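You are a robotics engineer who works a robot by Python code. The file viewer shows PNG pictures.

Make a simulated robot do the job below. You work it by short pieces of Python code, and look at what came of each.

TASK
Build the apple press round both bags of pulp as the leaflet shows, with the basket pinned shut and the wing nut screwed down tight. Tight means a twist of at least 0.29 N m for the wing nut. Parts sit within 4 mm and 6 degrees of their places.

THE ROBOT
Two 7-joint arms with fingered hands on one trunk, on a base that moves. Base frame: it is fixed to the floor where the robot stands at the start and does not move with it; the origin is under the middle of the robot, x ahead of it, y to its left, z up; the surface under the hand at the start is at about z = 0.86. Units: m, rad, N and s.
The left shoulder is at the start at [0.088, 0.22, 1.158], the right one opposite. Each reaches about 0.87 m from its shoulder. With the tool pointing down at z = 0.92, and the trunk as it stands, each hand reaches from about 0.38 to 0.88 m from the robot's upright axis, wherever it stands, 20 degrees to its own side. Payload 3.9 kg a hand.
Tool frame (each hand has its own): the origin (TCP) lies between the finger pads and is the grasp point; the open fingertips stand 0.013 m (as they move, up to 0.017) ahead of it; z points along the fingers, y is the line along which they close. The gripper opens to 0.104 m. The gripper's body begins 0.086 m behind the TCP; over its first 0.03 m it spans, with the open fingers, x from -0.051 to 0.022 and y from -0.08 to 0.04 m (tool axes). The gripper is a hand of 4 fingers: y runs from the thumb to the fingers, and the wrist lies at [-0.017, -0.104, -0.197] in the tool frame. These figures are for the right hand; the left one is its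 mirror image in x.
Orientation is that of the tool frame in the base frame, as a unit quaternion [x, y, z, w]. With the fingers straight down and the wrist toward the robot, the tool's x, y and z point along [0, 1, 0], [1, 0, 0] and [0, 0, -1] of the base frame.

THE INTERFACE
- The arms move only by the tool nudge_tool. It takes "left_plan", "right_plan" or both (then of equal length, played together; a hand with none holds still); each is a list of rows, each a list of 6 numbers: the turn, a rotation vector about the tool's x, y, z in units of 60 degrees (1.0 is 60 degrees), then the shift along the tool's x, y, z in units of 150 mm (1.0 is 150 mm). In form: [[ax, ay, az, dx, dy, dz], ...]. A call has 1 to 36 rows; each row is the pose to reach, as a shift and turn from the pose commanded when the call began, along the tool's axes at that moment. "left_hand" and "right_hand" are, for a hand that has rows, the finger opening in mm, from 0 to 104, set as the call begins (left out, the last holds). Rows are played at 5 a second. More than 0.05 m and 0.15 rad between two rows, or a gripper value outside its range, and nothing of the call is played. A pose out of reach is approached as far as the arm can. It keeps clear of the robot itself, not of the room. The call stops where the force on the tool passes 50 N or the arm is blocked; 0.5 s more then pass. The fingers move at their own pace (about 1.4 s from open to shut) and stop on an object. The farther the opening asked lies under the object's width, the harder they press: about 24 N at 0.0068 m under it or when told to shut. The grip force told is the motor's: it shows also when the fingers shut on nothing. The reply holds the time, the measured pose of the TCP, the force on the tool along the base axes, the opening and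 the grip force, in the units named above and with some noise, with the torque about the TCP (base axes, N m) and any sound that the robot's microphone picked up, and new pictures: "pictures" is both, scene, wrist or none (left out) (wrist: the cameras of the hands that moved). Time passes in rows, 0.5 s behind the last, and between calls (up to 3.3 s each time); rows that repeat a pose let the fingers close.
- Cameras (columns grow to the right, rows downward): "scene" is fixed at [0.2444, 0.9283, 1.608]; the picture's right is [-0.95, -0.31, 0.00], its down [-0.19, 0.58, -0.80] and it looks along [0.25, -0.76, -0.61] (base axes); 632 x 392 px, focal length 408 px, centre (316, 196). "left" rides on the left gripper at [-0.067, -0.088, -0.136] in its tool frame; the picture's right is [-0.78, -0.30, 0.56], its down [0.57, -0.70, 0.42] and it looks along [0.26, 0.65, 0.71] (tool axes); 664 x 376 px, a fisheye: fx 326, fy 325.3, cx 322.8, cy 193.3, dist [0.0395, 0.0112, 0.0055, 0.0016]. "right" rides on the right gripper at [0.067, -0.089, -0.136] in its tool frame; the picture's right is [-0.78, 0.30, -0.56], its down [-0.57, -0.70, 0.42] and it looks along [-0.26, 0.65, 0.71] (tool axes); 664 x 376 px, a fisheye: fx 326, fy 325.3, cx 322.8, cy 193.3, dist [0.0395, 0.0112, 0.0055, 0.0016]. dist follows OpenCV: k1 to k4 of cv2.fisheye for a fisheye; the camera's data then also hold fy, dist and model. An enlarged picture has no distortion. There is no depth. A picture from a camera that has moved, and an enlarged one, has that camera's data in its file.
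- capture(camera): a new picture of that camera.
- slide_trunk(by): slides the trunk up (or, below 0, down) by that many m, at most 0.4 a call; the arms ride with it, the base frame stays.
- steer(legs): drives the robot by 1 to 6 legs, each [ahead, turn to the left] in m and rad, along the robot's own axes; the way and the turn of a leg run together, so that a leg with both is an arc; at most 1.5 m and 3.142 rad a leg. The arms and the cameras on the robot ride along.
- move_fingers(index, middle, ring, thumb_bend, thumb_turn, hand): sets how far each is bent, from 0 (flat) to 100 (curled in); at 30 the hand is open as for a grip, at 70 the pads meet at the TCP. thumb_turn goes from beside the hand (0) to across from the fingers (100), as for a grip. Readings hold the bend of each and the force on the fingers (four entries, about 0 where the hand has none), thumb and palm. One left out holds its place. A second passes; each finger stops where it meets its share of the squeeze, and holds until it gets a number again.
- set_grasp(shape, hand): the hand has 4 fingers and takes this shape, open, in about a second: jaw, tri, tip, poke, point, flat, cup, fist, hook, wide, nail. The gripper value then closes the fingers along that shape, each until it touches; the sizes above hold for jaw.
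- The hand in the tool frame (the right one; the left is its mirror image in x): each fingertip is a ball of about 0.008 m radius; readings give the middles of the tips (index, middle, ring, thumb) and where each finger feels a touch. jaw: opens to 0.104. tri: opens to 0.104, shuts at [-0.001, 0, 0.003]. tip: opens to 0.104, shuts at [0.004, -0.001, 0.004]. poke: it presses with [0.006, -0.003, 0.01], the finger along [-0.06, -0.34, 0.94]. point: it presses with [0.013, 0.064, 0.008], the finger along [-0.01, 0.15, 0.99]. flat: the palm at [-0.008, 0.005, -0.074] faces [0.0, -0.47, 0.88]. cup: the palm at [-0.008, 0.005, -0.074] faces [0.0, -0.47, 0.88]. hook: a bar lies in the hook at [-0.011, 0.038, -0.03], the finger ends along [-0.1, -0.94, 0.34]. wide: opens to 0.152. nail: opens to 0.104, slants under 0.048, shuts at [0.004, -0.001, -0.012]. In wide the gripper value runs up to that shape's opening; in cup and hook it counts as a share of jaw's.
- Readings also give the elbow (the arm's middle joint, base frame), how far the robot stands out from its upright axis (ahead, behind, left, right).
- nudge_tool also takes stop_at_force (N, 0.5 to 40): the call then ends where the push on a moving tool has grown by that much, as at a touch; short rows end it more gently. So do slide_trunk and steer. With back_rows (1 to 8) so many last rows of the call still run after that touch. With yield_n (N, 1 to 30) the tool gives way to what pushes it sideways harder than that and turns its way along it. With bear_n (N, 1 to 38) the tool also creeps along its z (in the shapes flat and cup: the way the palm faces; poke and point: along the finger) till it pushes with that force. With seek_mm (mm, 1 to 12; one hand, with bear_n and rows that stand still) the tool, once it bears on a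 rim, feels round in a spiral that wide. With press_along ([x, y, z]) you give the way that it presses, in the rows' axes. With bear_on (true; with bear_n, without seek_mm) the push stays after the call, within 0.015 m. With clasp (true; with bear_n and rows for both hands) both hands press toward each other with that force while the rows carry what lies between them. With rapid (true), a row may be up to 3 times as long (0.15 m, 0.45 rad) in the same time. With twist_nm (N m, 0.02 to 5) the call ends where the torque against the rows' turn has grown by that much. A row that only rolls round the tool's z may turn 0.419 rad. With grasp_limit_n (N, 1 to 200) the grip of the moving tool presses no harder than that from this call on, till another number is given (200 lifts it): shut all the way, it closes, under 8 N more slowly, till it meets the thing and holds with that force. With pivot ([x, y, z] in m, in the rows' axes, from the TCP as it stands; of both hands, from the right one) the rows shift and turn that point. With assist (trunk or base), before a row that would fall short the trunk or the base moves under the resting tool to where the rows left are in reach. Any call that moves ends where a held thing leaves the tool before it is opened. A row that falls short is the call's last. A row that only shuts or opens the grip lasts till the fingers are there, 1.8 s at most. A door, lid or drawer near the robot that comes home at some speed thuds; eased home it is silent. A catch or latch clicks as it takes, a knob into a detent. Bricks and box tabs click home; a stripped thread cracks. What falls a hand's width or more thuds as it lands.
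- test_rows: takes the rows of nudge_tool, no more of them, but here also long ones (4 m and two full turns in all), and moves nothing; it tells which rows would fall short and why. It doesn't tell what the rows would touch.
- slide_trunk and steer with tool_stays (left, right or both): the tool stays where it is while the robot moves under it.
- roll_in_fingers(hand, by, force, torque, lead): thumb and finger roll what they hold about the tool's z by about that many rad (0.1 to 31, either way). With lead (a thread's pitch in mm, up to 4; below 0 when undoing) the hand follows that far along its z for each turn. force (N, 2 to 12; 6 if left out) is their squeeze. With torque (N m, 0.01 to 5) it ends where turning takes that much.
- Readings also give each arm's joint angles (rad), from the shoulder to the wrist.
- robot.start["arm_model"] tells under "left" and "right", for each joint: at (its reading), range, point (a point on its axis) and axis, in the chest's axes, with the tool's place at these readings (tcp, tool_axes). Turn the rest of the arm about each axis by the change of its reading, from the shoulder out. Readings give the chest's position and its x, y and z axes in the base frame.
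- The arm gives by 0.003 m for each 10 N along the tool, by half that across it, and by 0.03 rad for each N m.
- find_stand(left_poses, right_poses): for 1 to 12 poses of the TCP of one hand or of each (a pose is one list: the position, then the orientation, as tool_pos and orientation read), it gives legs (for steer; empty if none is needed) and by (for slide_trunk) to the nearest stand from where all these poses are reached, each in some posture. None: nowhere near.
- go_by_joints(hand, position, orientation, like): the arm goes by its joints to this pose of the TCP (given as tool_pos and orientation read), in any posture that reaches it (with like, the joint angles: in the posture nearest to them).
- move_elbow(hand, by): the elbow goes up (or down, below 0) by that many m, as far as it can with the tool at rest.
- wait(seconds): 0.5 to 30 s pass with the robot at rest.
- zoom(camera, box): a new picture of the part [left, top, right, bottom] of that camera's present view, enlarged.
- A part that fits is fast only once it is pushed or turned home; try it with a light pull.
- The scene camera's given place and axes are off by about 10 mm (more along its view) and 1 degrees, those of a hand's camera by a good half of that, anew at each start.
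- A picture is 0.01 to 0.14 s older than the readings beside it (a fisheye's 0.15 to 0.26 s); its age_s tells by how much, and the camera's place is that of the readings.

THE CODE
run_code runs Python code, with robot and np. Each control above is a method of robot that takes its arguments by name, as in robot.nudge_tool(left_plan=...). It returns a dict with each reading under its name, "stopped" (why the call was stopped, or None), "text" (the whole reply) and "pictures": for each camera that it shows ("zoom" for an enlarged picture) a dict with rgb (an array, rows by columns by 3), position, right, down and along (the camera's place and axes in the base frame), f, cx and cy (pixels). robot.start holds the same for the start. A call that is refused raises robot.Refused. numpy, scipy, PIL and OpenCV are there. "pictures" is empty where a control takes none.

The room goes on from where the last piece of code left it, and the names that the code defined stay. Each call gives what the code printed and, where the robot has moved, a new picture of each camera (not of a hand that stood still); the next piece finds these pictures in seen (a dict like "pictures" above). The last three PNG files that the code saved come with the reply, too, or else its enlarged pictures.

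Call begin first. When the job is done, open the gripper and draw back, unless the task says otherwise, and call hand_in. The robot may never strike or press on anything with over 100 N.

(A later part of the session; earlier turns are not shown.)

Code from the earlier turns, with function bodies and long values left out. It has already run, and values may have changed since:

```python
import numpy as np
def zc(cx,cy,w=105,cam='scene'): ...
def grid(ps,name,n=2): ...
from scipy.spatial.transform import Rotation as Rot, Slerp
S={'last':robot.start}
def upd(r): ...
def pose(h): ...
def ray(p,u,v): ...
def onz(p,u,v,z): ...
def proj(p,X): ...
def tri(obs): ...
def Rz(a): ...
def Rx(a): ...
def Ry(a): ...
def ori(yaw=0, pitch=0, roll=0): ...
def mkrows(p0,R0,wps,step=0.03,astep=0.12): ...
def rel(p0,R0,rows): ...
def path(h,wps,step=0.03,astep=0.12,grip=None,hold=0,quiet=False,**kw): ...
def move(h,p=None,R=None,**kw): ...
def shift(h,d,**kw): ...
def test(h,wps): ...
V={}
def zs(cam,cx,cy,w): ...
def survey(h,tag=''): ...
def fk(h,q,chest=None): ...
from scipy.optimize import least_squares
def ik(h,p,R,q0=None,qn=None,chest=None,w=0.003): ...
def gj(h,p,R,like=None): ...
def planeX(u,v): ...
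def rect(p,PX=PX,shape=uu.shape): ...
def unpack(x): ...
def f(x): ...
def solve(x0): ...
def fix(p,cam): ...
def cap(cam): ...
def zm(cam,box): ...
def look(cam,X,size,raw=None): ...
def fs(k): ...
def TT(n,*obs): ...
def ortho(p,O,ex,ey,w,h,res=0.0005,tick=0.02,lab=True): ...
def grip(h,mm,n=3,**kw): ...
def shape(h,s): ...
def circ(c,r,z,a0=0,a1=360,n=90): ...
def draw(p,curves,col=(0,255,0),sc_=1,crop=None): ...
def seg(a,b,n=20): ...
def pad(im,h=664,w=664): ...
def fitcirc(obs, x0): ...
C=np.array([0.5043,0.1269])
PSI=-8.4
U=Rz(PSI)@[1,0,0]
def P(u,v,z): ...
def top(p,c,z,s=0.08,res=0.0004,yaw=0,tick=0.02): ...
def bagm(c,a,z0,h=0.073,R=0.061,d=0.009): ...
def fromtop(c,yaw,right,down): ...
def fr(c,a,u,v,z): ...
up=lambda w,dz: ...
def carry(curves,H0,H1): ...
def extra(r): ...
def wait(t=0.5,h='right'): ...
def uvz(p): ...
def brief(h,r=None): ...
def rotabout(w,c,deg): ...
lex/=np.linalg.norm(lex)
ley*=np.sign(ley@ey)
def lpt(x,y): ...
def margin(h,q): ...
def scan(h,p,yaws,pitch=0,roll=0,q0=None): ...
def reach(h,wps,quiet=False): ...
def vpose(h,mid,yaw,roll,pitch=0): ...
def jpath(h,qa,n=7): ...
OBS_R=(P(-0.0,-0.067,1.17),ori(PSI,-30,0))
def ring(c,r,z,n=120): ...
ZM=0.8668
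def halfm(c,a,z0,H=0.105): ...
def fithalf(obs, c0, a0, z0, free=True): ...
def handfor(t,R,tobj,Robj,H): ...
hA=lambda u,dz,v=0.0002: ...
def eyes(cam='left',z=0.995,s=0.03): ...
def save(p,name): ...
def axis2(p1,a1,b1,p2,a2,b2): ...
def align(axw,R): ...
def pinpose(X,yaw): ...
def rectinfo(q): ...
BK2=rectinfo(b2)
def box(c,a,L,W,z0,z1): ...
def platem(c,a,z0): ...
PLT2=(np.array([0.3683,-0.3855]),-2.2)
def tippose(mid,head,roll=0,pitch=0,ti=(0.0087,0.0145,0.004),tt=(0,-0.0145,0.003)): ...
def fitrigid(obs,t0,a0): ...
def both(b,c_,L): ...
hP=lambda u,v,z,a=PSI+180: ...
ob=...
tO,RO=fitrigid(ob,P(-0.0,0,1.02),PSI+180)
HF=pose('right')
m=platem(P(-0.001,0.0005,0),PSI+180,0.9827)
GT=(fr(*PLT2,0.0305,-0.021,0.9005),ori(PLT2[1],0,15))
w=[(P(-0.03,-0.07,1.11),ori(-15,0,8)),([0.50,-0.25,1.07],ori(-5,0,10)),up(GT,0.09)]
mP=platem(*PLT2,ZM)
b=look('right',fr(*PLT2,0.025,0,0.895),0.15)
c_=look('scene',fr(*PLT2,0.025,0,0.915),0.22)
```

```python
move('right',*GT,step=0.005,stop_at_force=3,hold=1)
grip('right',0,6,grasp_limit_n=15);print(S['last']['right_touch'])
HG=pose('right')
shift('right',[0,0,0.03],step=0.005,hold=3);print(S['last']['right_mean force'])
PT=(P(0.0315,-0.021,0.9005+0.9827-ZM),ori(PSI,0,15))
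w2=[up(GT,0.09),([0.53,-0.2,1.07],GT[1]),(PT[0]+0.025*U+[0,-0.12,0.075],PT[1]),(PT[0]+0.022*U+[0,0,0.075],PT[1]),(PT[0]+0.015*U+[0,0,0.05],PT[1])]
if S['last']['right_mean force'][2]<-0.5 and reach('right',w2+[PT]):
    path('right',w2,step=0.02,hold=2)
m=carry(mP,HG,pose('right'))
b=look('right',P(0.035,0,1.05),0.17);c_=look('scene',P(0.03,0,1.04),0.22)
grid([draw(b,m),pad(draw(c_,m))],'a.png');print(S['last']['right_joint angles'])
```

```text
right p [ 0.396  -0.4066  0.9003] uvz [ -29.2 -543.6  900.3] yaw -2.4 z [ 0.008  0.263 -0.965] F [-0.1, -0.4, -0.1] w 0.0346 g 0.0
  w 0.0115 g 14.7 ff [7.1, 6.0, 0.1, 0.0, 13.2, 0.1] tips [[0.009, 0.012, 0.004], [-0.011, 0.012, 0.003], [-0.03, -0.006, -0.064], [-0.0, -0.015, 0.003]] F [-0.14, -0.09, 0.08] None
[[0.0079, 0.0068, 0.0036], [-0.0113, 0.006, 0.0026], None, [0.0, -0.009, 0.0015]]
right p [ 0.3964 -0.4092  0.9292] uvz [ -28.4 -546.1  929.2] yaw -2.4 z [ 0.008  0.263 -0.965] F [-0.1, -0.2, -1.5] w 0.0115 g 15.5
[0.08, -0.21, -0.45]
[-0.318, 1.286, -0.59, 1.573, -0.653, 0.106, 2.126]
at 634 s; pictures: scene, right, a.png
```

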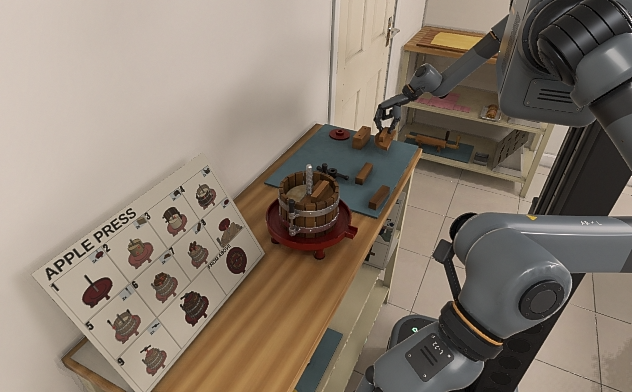

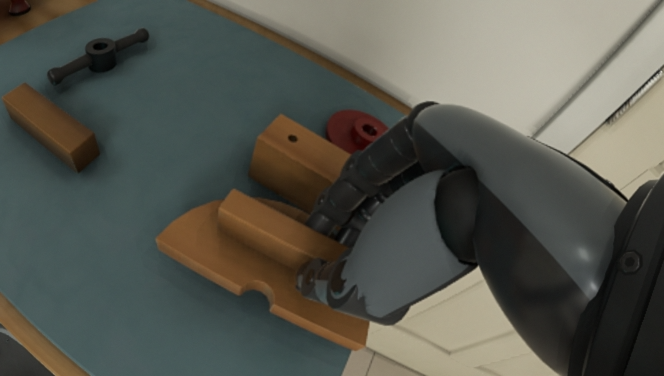

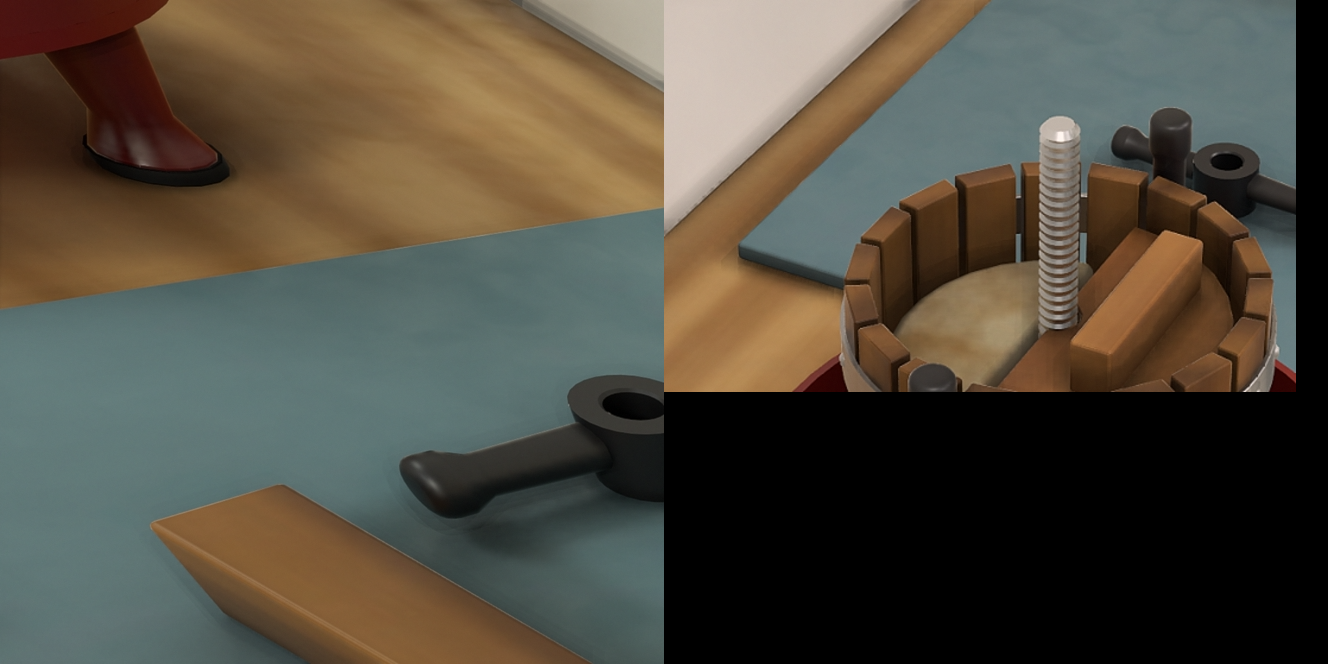

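```python
if reach('right',w2+[PT]):
    path('right',w2,step=0.02,hold=2)
m=carry(mP,HG,pose('right'))
b=look('right',P(0.035,0,1.05),0.17);c_=look('scene',P(0.03,0,1.04),0.22)
grid([draw(b,m),pad(draw(c_,m))],'a.png');print(S['last']['right_joint angles'])
```

```text
every row is in reach
right p [0.5487 0.1006 1.0688] uvz [  47.8  -19.5 1068.8] yaw -8.3 z [ 0.041  0.258 -0.965] F [0.3, 0.5, -0.8] w 0.0113 g 14.8
[1.093, 0.482, -1.552, 1.71, 0.377, -1.192, 2.012]
at 642 s; pictures: scene, right, a.png
```

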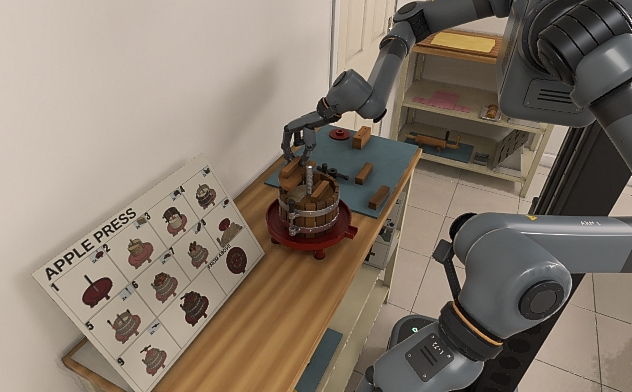

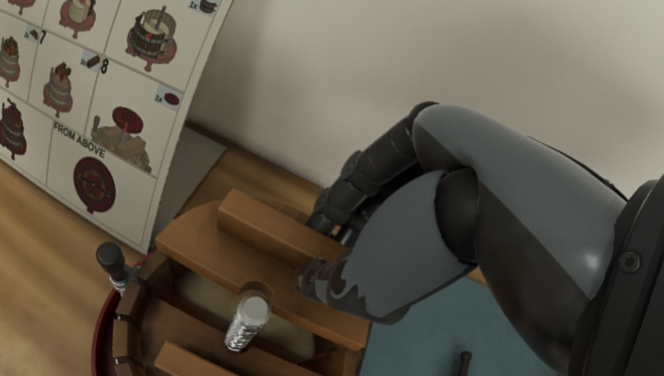

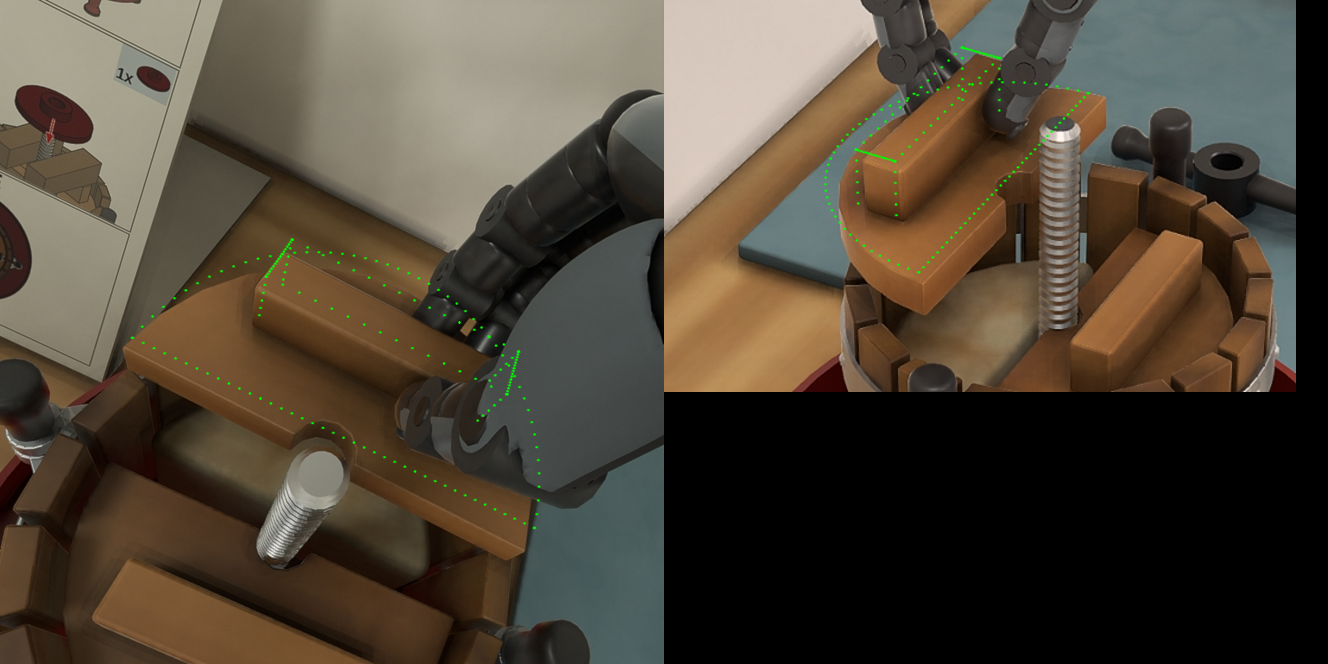

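```python
ob=both(b,c_,[((0,.063,.016),(123,344),(259,284)),((0,.063,0),(126,365),(260,314)),((0,-.063,.016),(525,551),(441,97)),((.023,.0375,.038),(255,286),(238,170)),((.038,.0375,.038),(286,254),(199,159)),((.023,.0375,.016),(252,325),(241,220)),((.038,-.0375,.038),None,(312,53))])
tO,RO=fitrigid(ob,P(0.012,0,1.035),PSI);HF=pose('right')
move('right',*hP(0.0025,0.0003,1.026,PSI),step=0.003,astep=0.02,hold=1,stop_at_force=2.5)
shift('right',[0,0,-0.008],step=0.002,hold=2,stop_at_force=2.5)
m=platem(P(0.001,0.0005,0),PSI,1.018)
b=look('right',P(0.02,0,1.03),0.17);c_=look('scene',P(0.02,0,1.03),0.22)
grid([draw(b,m),pad(draw(c_,m))],'a.png')
```

```text
res [0.2 1.2 1.4 1.6 0.2 0.3 0.4 0.6 1.3 0.7 0.2 0.8 0.3] origin uvz [  14.0358    1.7636 1035.0119] rot(u,v,z)deg [-1.3312  0.6824 -2.3029]
right p [0.5374 0.1005 1.0588] uvz [  36.6  -21.3 1058.8] yaw -6.0 z [ 0.039  0.28  -0.959] F [-0.6, -0.6, -1.1] w 0.0113 g 14.9
right p [0.5365 0.1012 1.052 ] uvz [  35.6  -20.7 1052. ] yaw -6.0 z [ 0.041  0.277 -0.96 ] F [0.5, 0.6, -0.8] w 0.0114 g 15.6
at 645 s; pictures: scene, right, a.png
```

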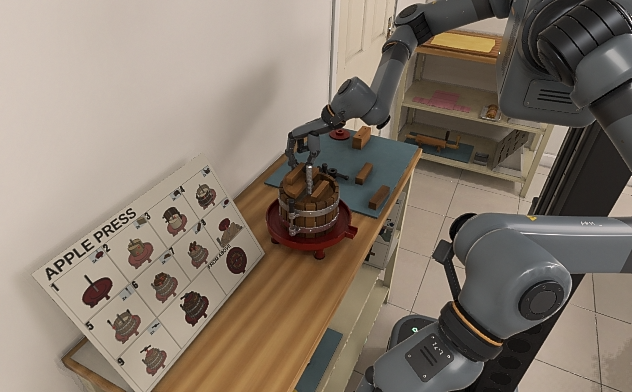

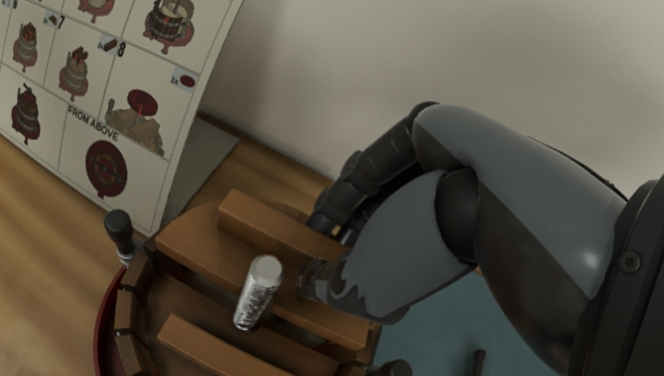

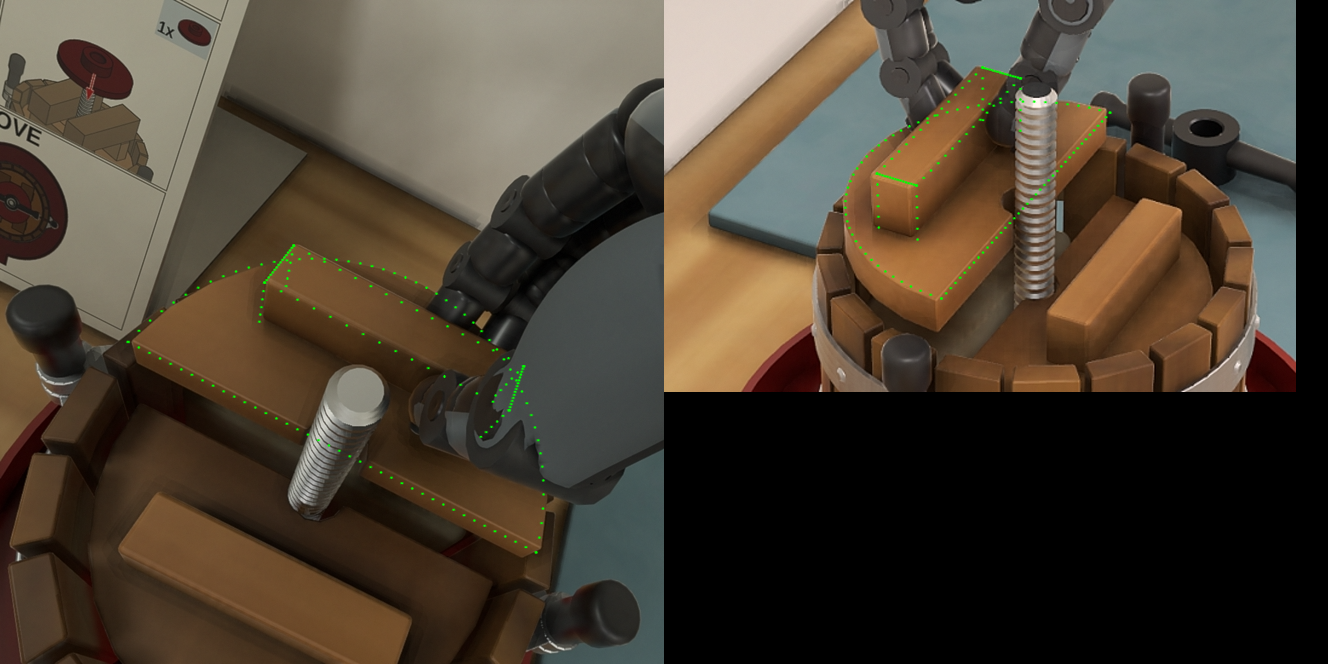

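```python
shift('right',-0.001*U,hold=1,quiet=True)
shift('right',[0,0,-0.041],step=0.0015,stop_at_force=2.5);print(wait())
m=platem(P(0.001,0.0005,0),PSI,0.9827)
b=look('right',P(0.01,0,1.0),0.17);c_=look('scene',P(0.0,0,1.01),0.22)
grid([draw(b,m),pad(draw(c_,m))],'a.png')
```

```text
right p [0.5372 0.1012 1.0218] uvz [  36.3  -20.6 1021.8] yaw -6.0 z [ 0.041  0.277 -0.96 ] F [-0.3, 0.3, 0.0] w 0.0117 g 15.3
   >> stopped in row 22 (right hand): the force on the tool changed by as much as was asked; the commanded pose now lies on the row's line, as far along as the tool got
[-1.31  1.08  0.7 ]
at 651 s; pictures: scene, right, a.png
```

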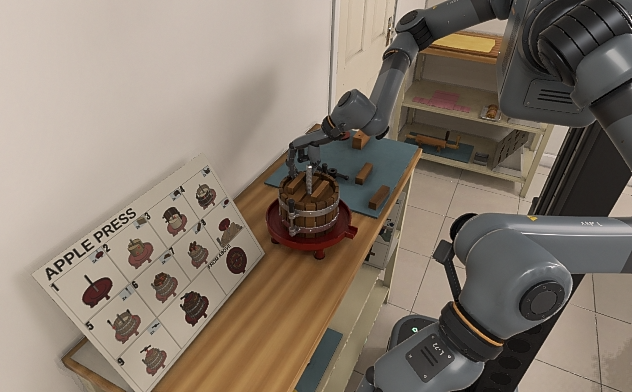

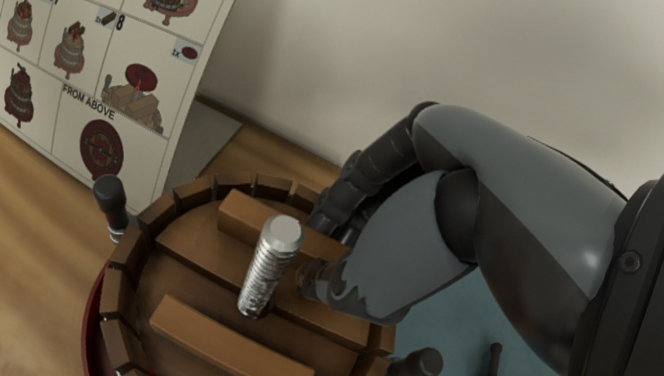

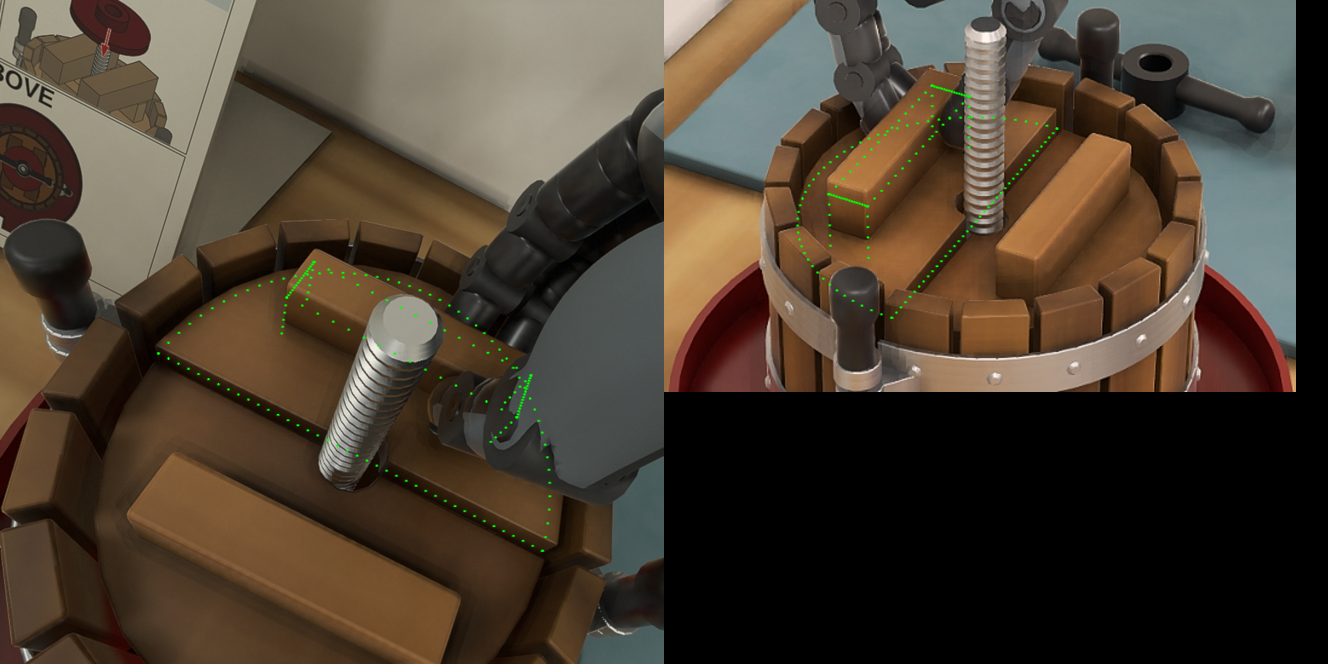

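```python
print(S['last']['right_bend'],S['last']['right_finger forces'],S['last']['right_touch'])
shift('right',[0,0,0.0007]-0.0005*U,hold=2,quiet=True);print(S['last']['right_mean force'])
grip('right',0,6,grasp_limit_n=2)
r=upd(robot.move_fingers(hand='right',thumb_bend=58));extra(r);wait(1);print(S['last']['right_bend'],S['last']['right_finger forces'],S['last']['right_fingertips'])
b=look('right',P(0.01,0,1.0),0.17);c_=look('scene',P(0.0,0,1.01),0.22)
grid([draw(b,m),pad(draw(c_,m))],'a.png')
```

```text
[67.0, 68.0, 100.0, 64.0, 100.0] [7.6, 8.9, 0.0, 0.0, 14.6, 0.0] [[0.0077, 0.0076, 0.0038], [-0.0121, 0.01, 0.0035], None, [-0.0005, -0.0088, 0.002]]
[-0.35, 0.42, -0.61]
  w 0.0126 g 1.7 ff [1.4, 1.5, 0.1, 0.1, 2.3, 0.1] tips [[0.008, 0.014, 0.004], [-0.012, 0.012, 0.004], [-0.029, -0.007, -0.059], [0.0, -0.018, 0.004]] F [-0.3, 0.04, -0.43] None
[65.0, 67.0, 98.0, 60.0, 100.0] [0.1, 0.5, 0.0, 0.0, 0.0, 0.1] [[0.0071, 0.0127, 0.0051], [-0.0113, 0.0134, 0.004], [-0.0304, -0.0061, -0.0582], [-0.0009, -0.0241, 0.0029]]
at 655 s; pictures: scene, right, a.png
```

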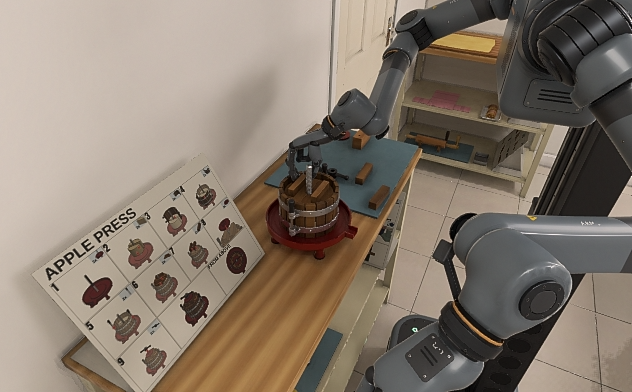

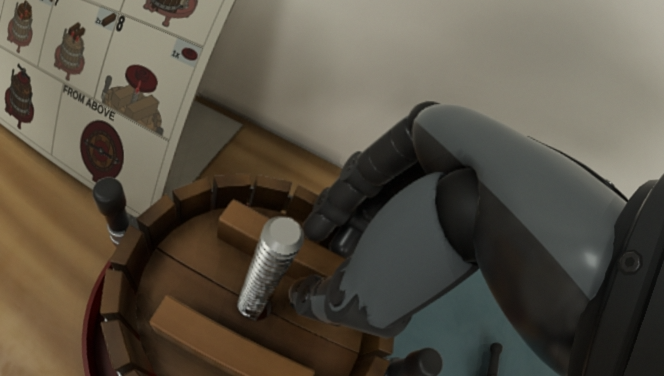

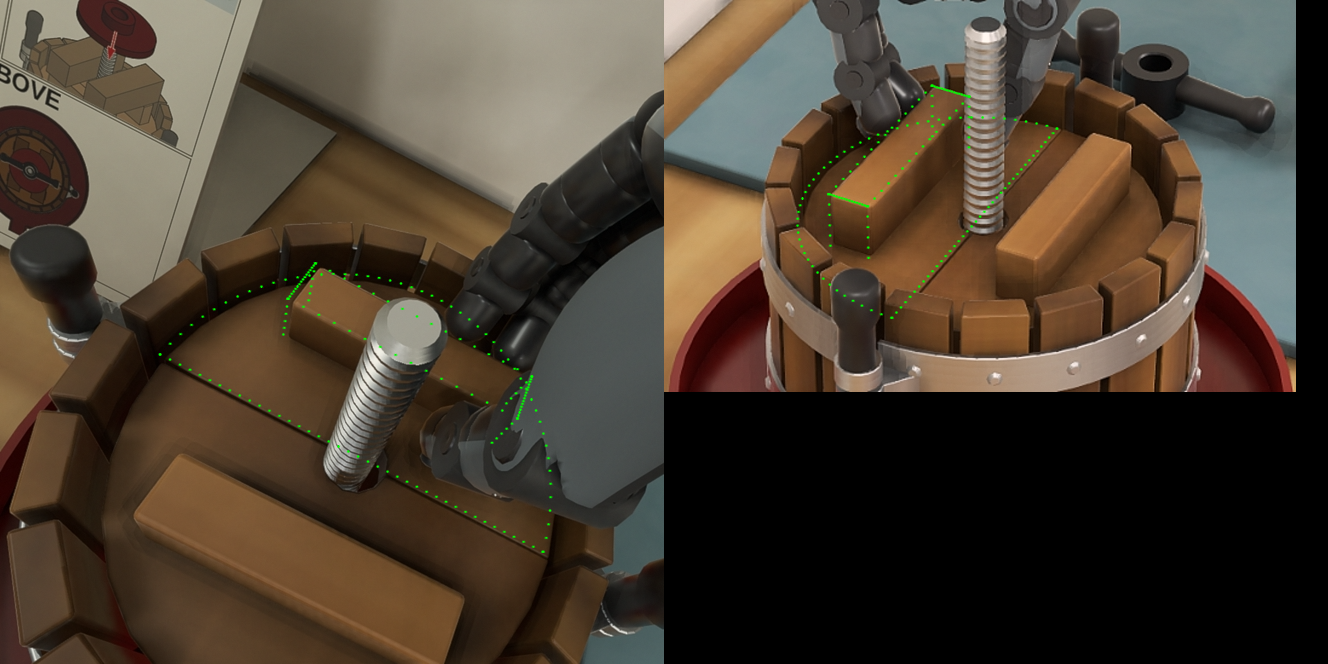

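```python
shift('right',[0,-0.004,0.035],step=0.005,stop_at_force=3,quiet=True,grasp_limit_n=15)
w=[(P(0.03,-0.05,1.14),ori(PSI,0,5)),OBS_R]
if reach('right',w): path('right',w,hold=2,grip=40)
b=look('right',P(0.0,0,0.99),0.22);V['top2']=b;print(uvz(b['position']))
i1=top(b,C,1.0207,s=0.09,res=0.00025,yaw=PSI,tick=0.01)
lf=look('scene',lpt(694,537),0.12)
i2=ortho(lf,lpt(694,537),lex,-ley,(-0.036,0.036),(-0.036,0.036),0.0001,0)
i2=np.clip(i2.astype(float)*2.2,0,255).astype(np.uint8)
grid([i1,i2],'a.png')
```

```text
every row is in reach
right p [0.4931 0.0593 1.1705] uvz [  -1.2  -68.5 1170.5] yaw -8.4 z [-0.489  0.075 -0.869] F [-0.2, -0.9, 0.8] w 0.0394 g 0.1
[-0.0112 -0.006   1.3315]
at 659 s; pictures: scene, right, a.png
```

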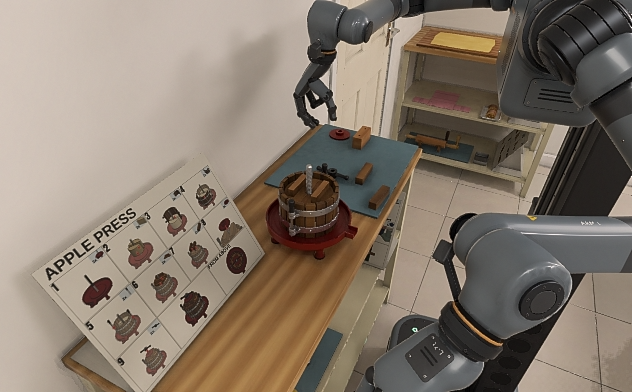

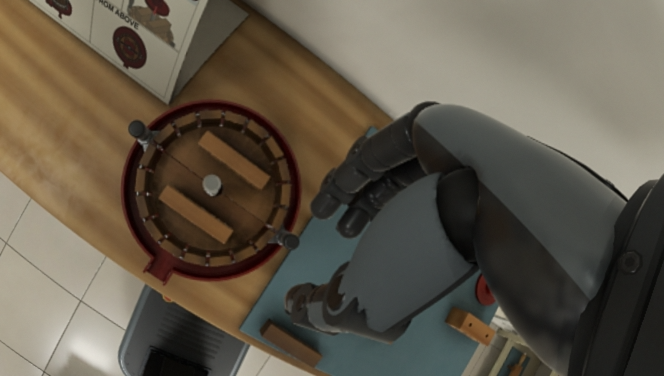

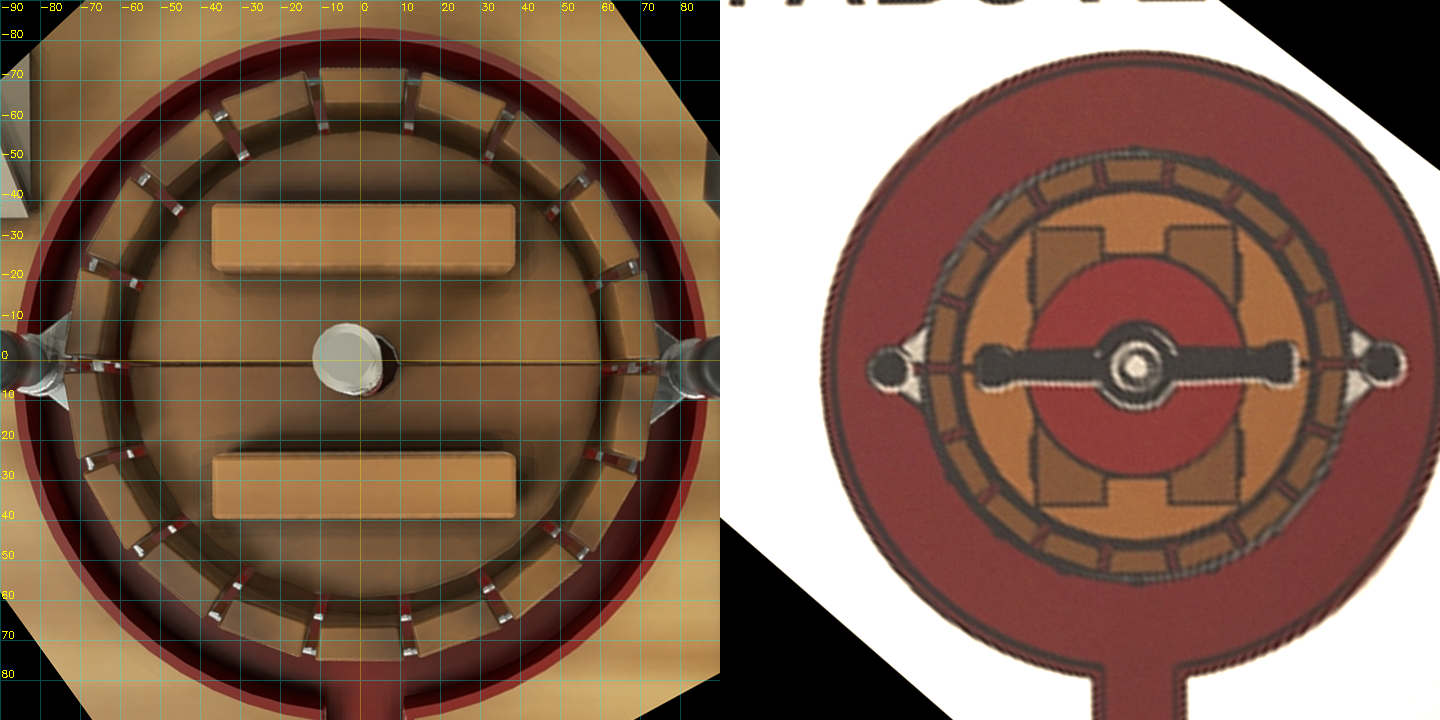

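```python
TI,TTh=(0.0118,0.057,0.004),(0,-0.057,0.001)
def openwide(h='right'):
    shape(h,'wide');grip(h,128,7)
GK=tippose(np.r_[BK2[0][:2],0.8845],BK2[1],0,0,TI,TTh)
w=[([0.47,-0.08,1.12],ori(30,0)),up(GK,0.10)]
if reach('right',w+[GK]): path('right',w,step=0.025)
openwide()
move('right',*up(GK,0.03),step=0.012,hold=2)
mK=box(BK2[0],BK2[1],0.1,0.0235,ZM,0.8935)
b=look('right',BK2[0],0.18);c_=look('scene',BK2[0]+[0,0,0.02],0.24)
grid([draw(b,mK),pad(draw(c_,mK))],'a.png');print(S['last']['right_joint angles'],S['last']['right_bend'])
```

```text
every row is in reach
right p [ 0.4256 -0.1793  0.9862] uvz [ -33.1 -314.4  986.2] yaw 76.9 z [-0.001  0.024 -1.   ] F [0.2, -0.2, 0.7] w 0.0394 g 0.1
  w 0.1281 g 0.1 ff [0.0, 0.0, 0.0, 0.0, 0.0, 0.0] tips [[0.014, 0.071, -0.005], [-0.011, 0.072, -0.003], [-0.036, 0.072, -0.007], [0.0, -0.072, -0.005]] F [-0.18, 0.09, 0.05] None
right p [ 0.4234 -0.1814  0.9188] uvz [ -35.  -316.8  918.8] yaw 76.9 z [ 0.001  0.028 -1.   ] F [0.4, -0.3, -0.3] w 0.1281 g 0.0
[1.312, 1.035, -2.335, 1.852, 1.196, 0.188, -0.108] [24.0, 24.0, 22.0, 0.0, 97.0]
at 669 s; pictures: scene, right, a.png
```

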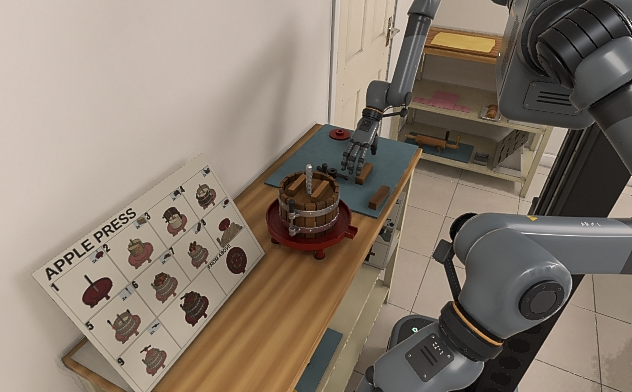

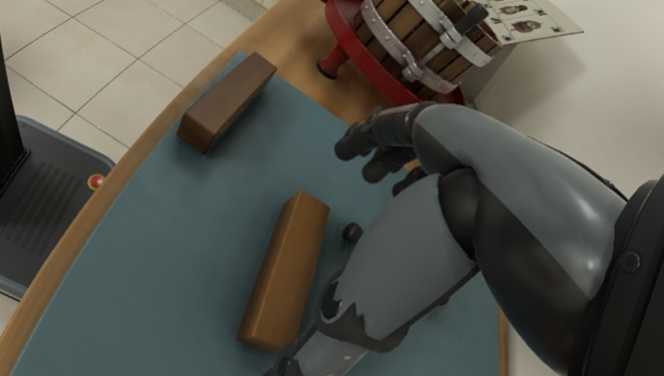

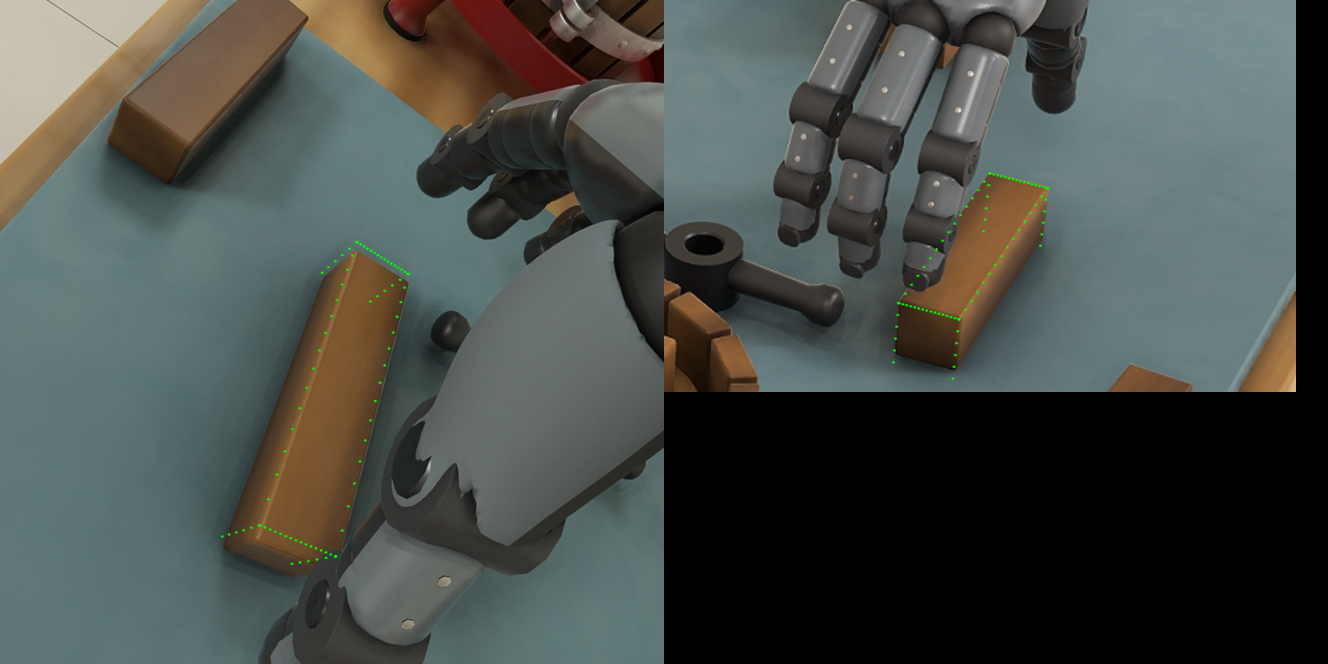

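```python
GK=tippose(np.r_[BK2[0][:2]+[0,-0.003],0.8850],BK2[1],0,0,TI,TTh)
move('right',*GK,step=0.006,stop_at_force=3,hold=1,grasp_limit_n=24)
r=upd(robot.move_fingers(hand='right',index=60,thumb_bend=55));wait(2);print(S['last']['right_bend'],S['last']['right_finger forces'],S['last']['right_fingertips'],S['last'].get('right_touch'))
HG=pose('right')
shift('right',[0,0,0.025],step=0.005,hold=3);print(S['last']['right_mean force'],S['last']['right_finger forces'])
mK=box(BK2[0]+[0,-0.002,0],BK2[1],0.1,0.024,0.8695,0.8935)
m=carry(mK,HG,pose('right'))
b=look('right',BK2[0]+[0,0,0.02],0.18);c_=look('scene',BK2[0]+[0,0,0.02],0.24)
grid([draw(b,m),pad(draw(c_,m))],'a.png')
```

```text
right p [ 0.4244 -0.1839  0.885 ] uvz [ -33.6 -319.1  885. ] yaw 76.8 z [ 0.002  0.018 -1.   ] F [0.1, 0.4, -0.7] w 0.1281 g 0.0
[35.0, 24.0, 22.0, 37.0, 97.0] [8.1, 0.1, 0.1, 0.0, 7.7, 0.0] [[0.012, 0.0551, 0.0022], [-0.0112, 0.0722, -0.0027], [-0.0362, 0.072, -0.0072], [0.0016, -0.0568, 0.0009]] [[0.0118, 0.0493, -0.0033], None, None, [0.0019, -0.0505, -0.0094]]
right p [ 0.4241 -0.1844  0.9108] uvz [ -33.9 -319.7  910.8] yaw 76.9 z [ 0.004  0.018 -1.   ] F [0.1, -0.9, -0.3] w 0.0971 g 8.2
[0.3, 0.2, -0.4] [8.0, 0.0, 0.1, 0.1, 8.0, 0.1]
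at 676 s; pictures: scene, right, a.png
```

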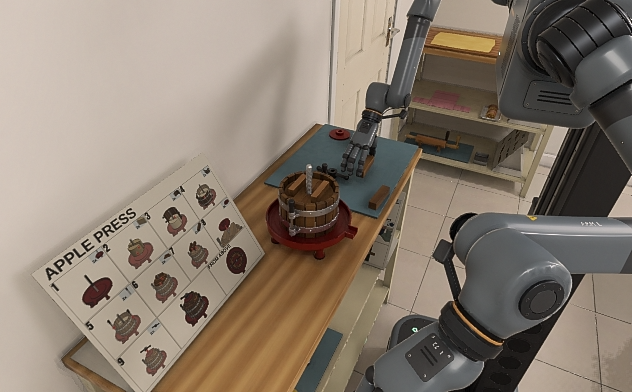

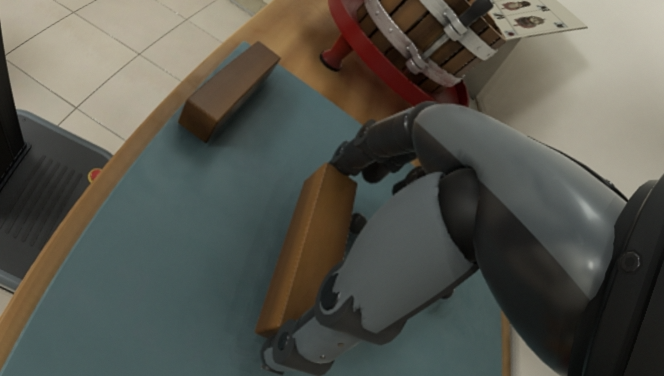

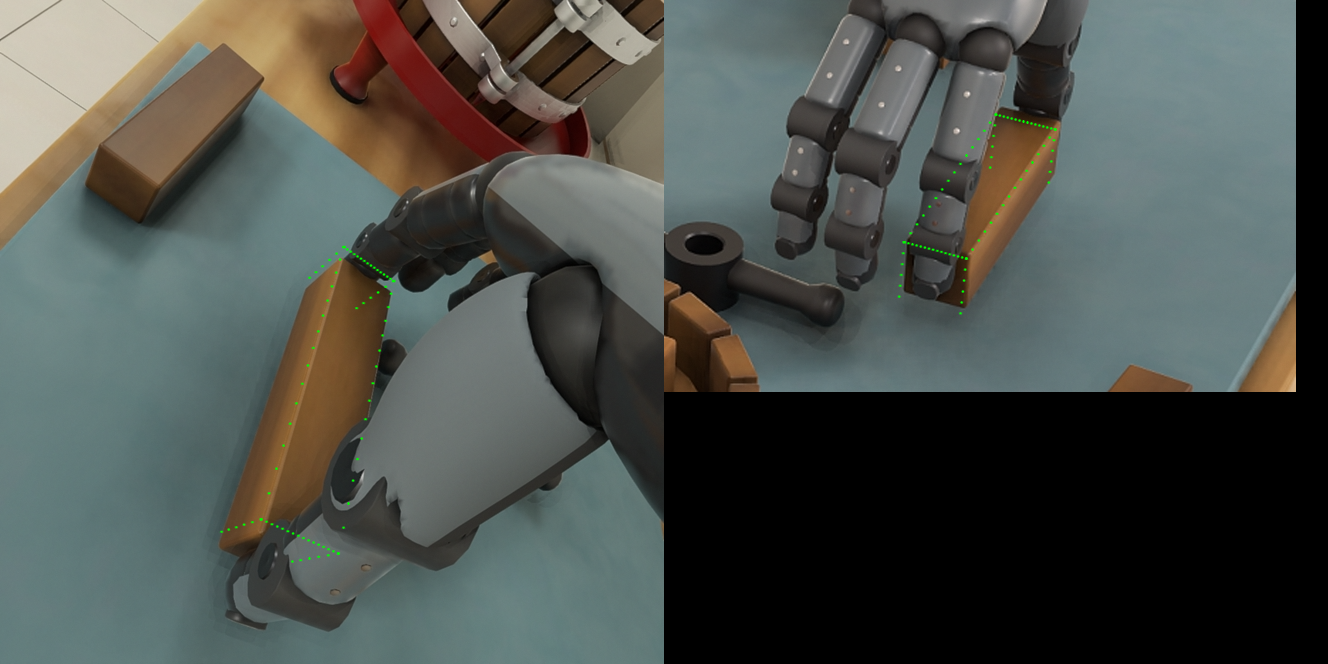

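```python
ZC=1.0207
tK=np.r_[BK2[0][:2]+[0,-0.004],0.8695];RK=Rz(BK2[1])
hK=lambda u,v,z: handfor(P(u,v,z),Rz(PSI),tK,RK,HG)
w=[up(GK,0.10),([0.50,-0.1,1.11],ori(35,0)),hK(0,-0.05,1.10),hK(0,0.0256,1.10),hK(0,0.0256,1.05)]
if reach('right',w+[hK(0,0.0256,1.02)]):
    path('right',w[:-1],step=0.02,astep=0.1)
    move('right',*hK(0,0.0265,1.033),step=0.008,stop_at_force=2.5,hold=2)
m=box(P(0,0.0256,0),PSI,0.1,0.024,1.033,1.057)
b=look('right',P(0,0.025,1.045),0.16);c_=look('scene',P(0.0,0.02,1.04),0.2)
grid([draw(b,m),pad(draw(c_,m))],'a.png');print(S['last']['right_joint angles'],S['last']['right_finger forces'])
```

```text
every row is in reach
right p [0.507  0.1471 1.1175] uvz [  -0.3   20.4 1117.5] yaw -14.4 z [ 0.022 -0.003 -1.   ] F [0.3, -0.2, -0.5] w 0.0972 g 8.1
right p [0.5044 0.1465 1.047 ] uvz [  -2.8   19.4 1047. ] yaw -14.3 z [ 0.014 -0.005 -1.   ] F [0.6, 0.6, -1.2] w 0.0972 g 7.4
[1.063, 0.122, -1.506, 1.47, 0.415, -1.576, 1.922] [7.4, 0.1, 0.0, 0.0, 7.4, 0.1]
at 685 s; pictures: scene, right, a.png
```

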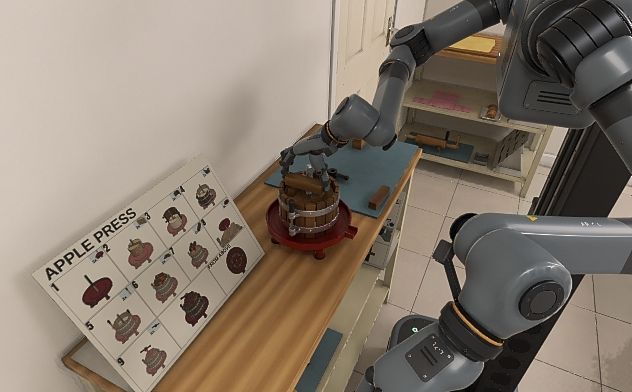

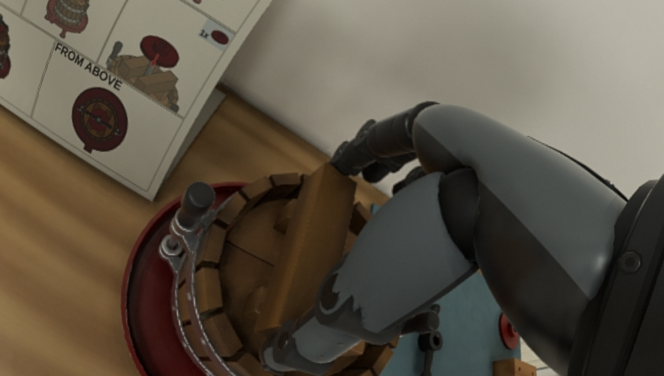

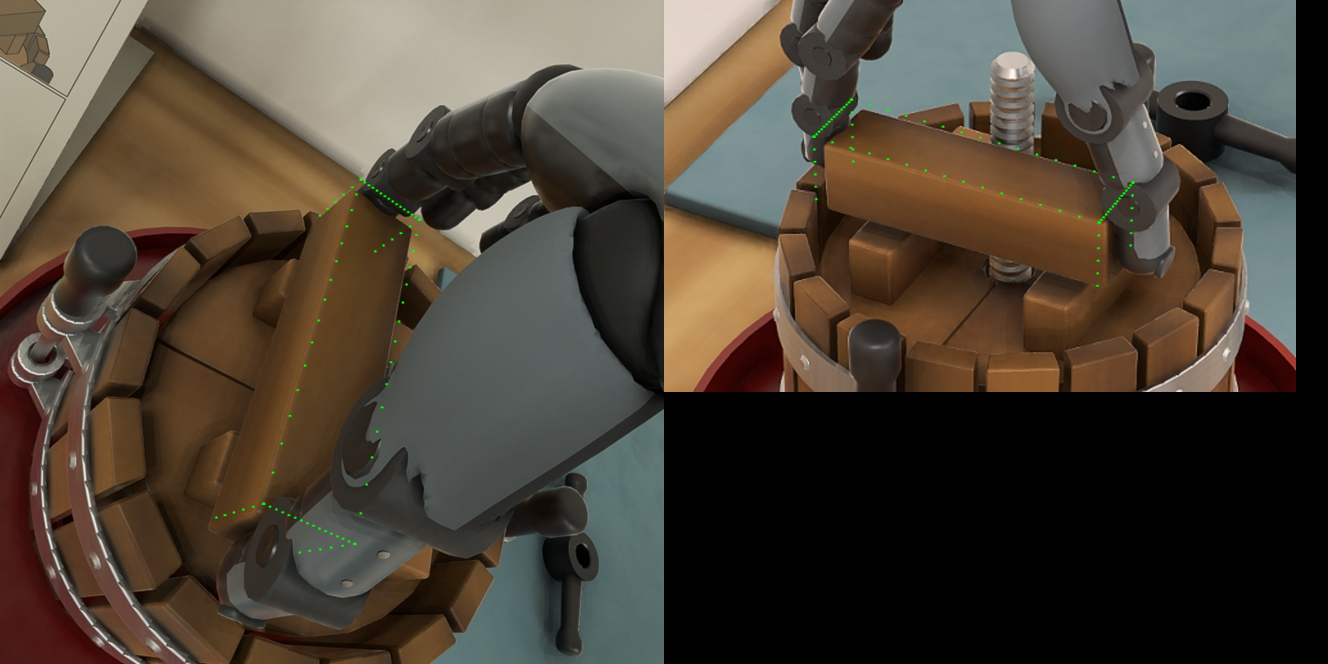

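```python
ob=both(b,c_,[((.05,.012,.024),(360,190),(162,146)),((.05,-.012,.024),(411,228),(196,110)),((.05,.012,0),None,(165,208)),((-.05,.012,.024),None,(443,222)),((-.05,.012,0),(209,530),(442,285))])
tO,RO=fitrigid(ob,P(0,0.0256,1.033),PSI);HF=pose('right')
move('right',*hP(0.0,0.0256,1.028,PSI),step=0.002,astep=0.02,hold=1,stop_at_force=2.5)
shift('right',[0,0,-0.012],step=0.001,stop_at_force=2.5);print(wait())
m=box(P(0,0.0256,0),PSI,0.1,0.024,ZC,ZC+0.024)
b=look('right',P(0,0.025,1.035),0.16);c_=look('scene',P(0.0,0.02,1.04),0.2)
grid([draw(b,m),pad(draw(c_,m))],'a.png')
```

```text
res [1.4 1.2 1.3 0.5 0.7 0.4 0.3 0.4] origin uvz [  -4.1197   26.464  1032.7723] rot(u,v,z)deg [ 1.3108  2.4107 -0.6663]
right p [0.5094 0.1457 1.0438] uvz [   2.3   19.3 1043.8] yaw -13.9 z [ 0.054 -0.024 -0.998] F [0.7, 0.0, -0.3] w 0.0972 g 7.2
right p [0.5083 0.147  1.0347] uvz [   1.    20.5 1034.7] yaw -13.9 z [ 0.051 -0.023 -0.998] F [0.5, -1.4, 1.2] w 0.0972 g 7.5
   >> stopped in row 11 (right hand): the force on the tool changed by as much as was asked; the commanded pose now lies on the row's line, as far along as the tool got
[0.1  0.2  0.91]
at 689 s; pictures: scene, right, a.png
```

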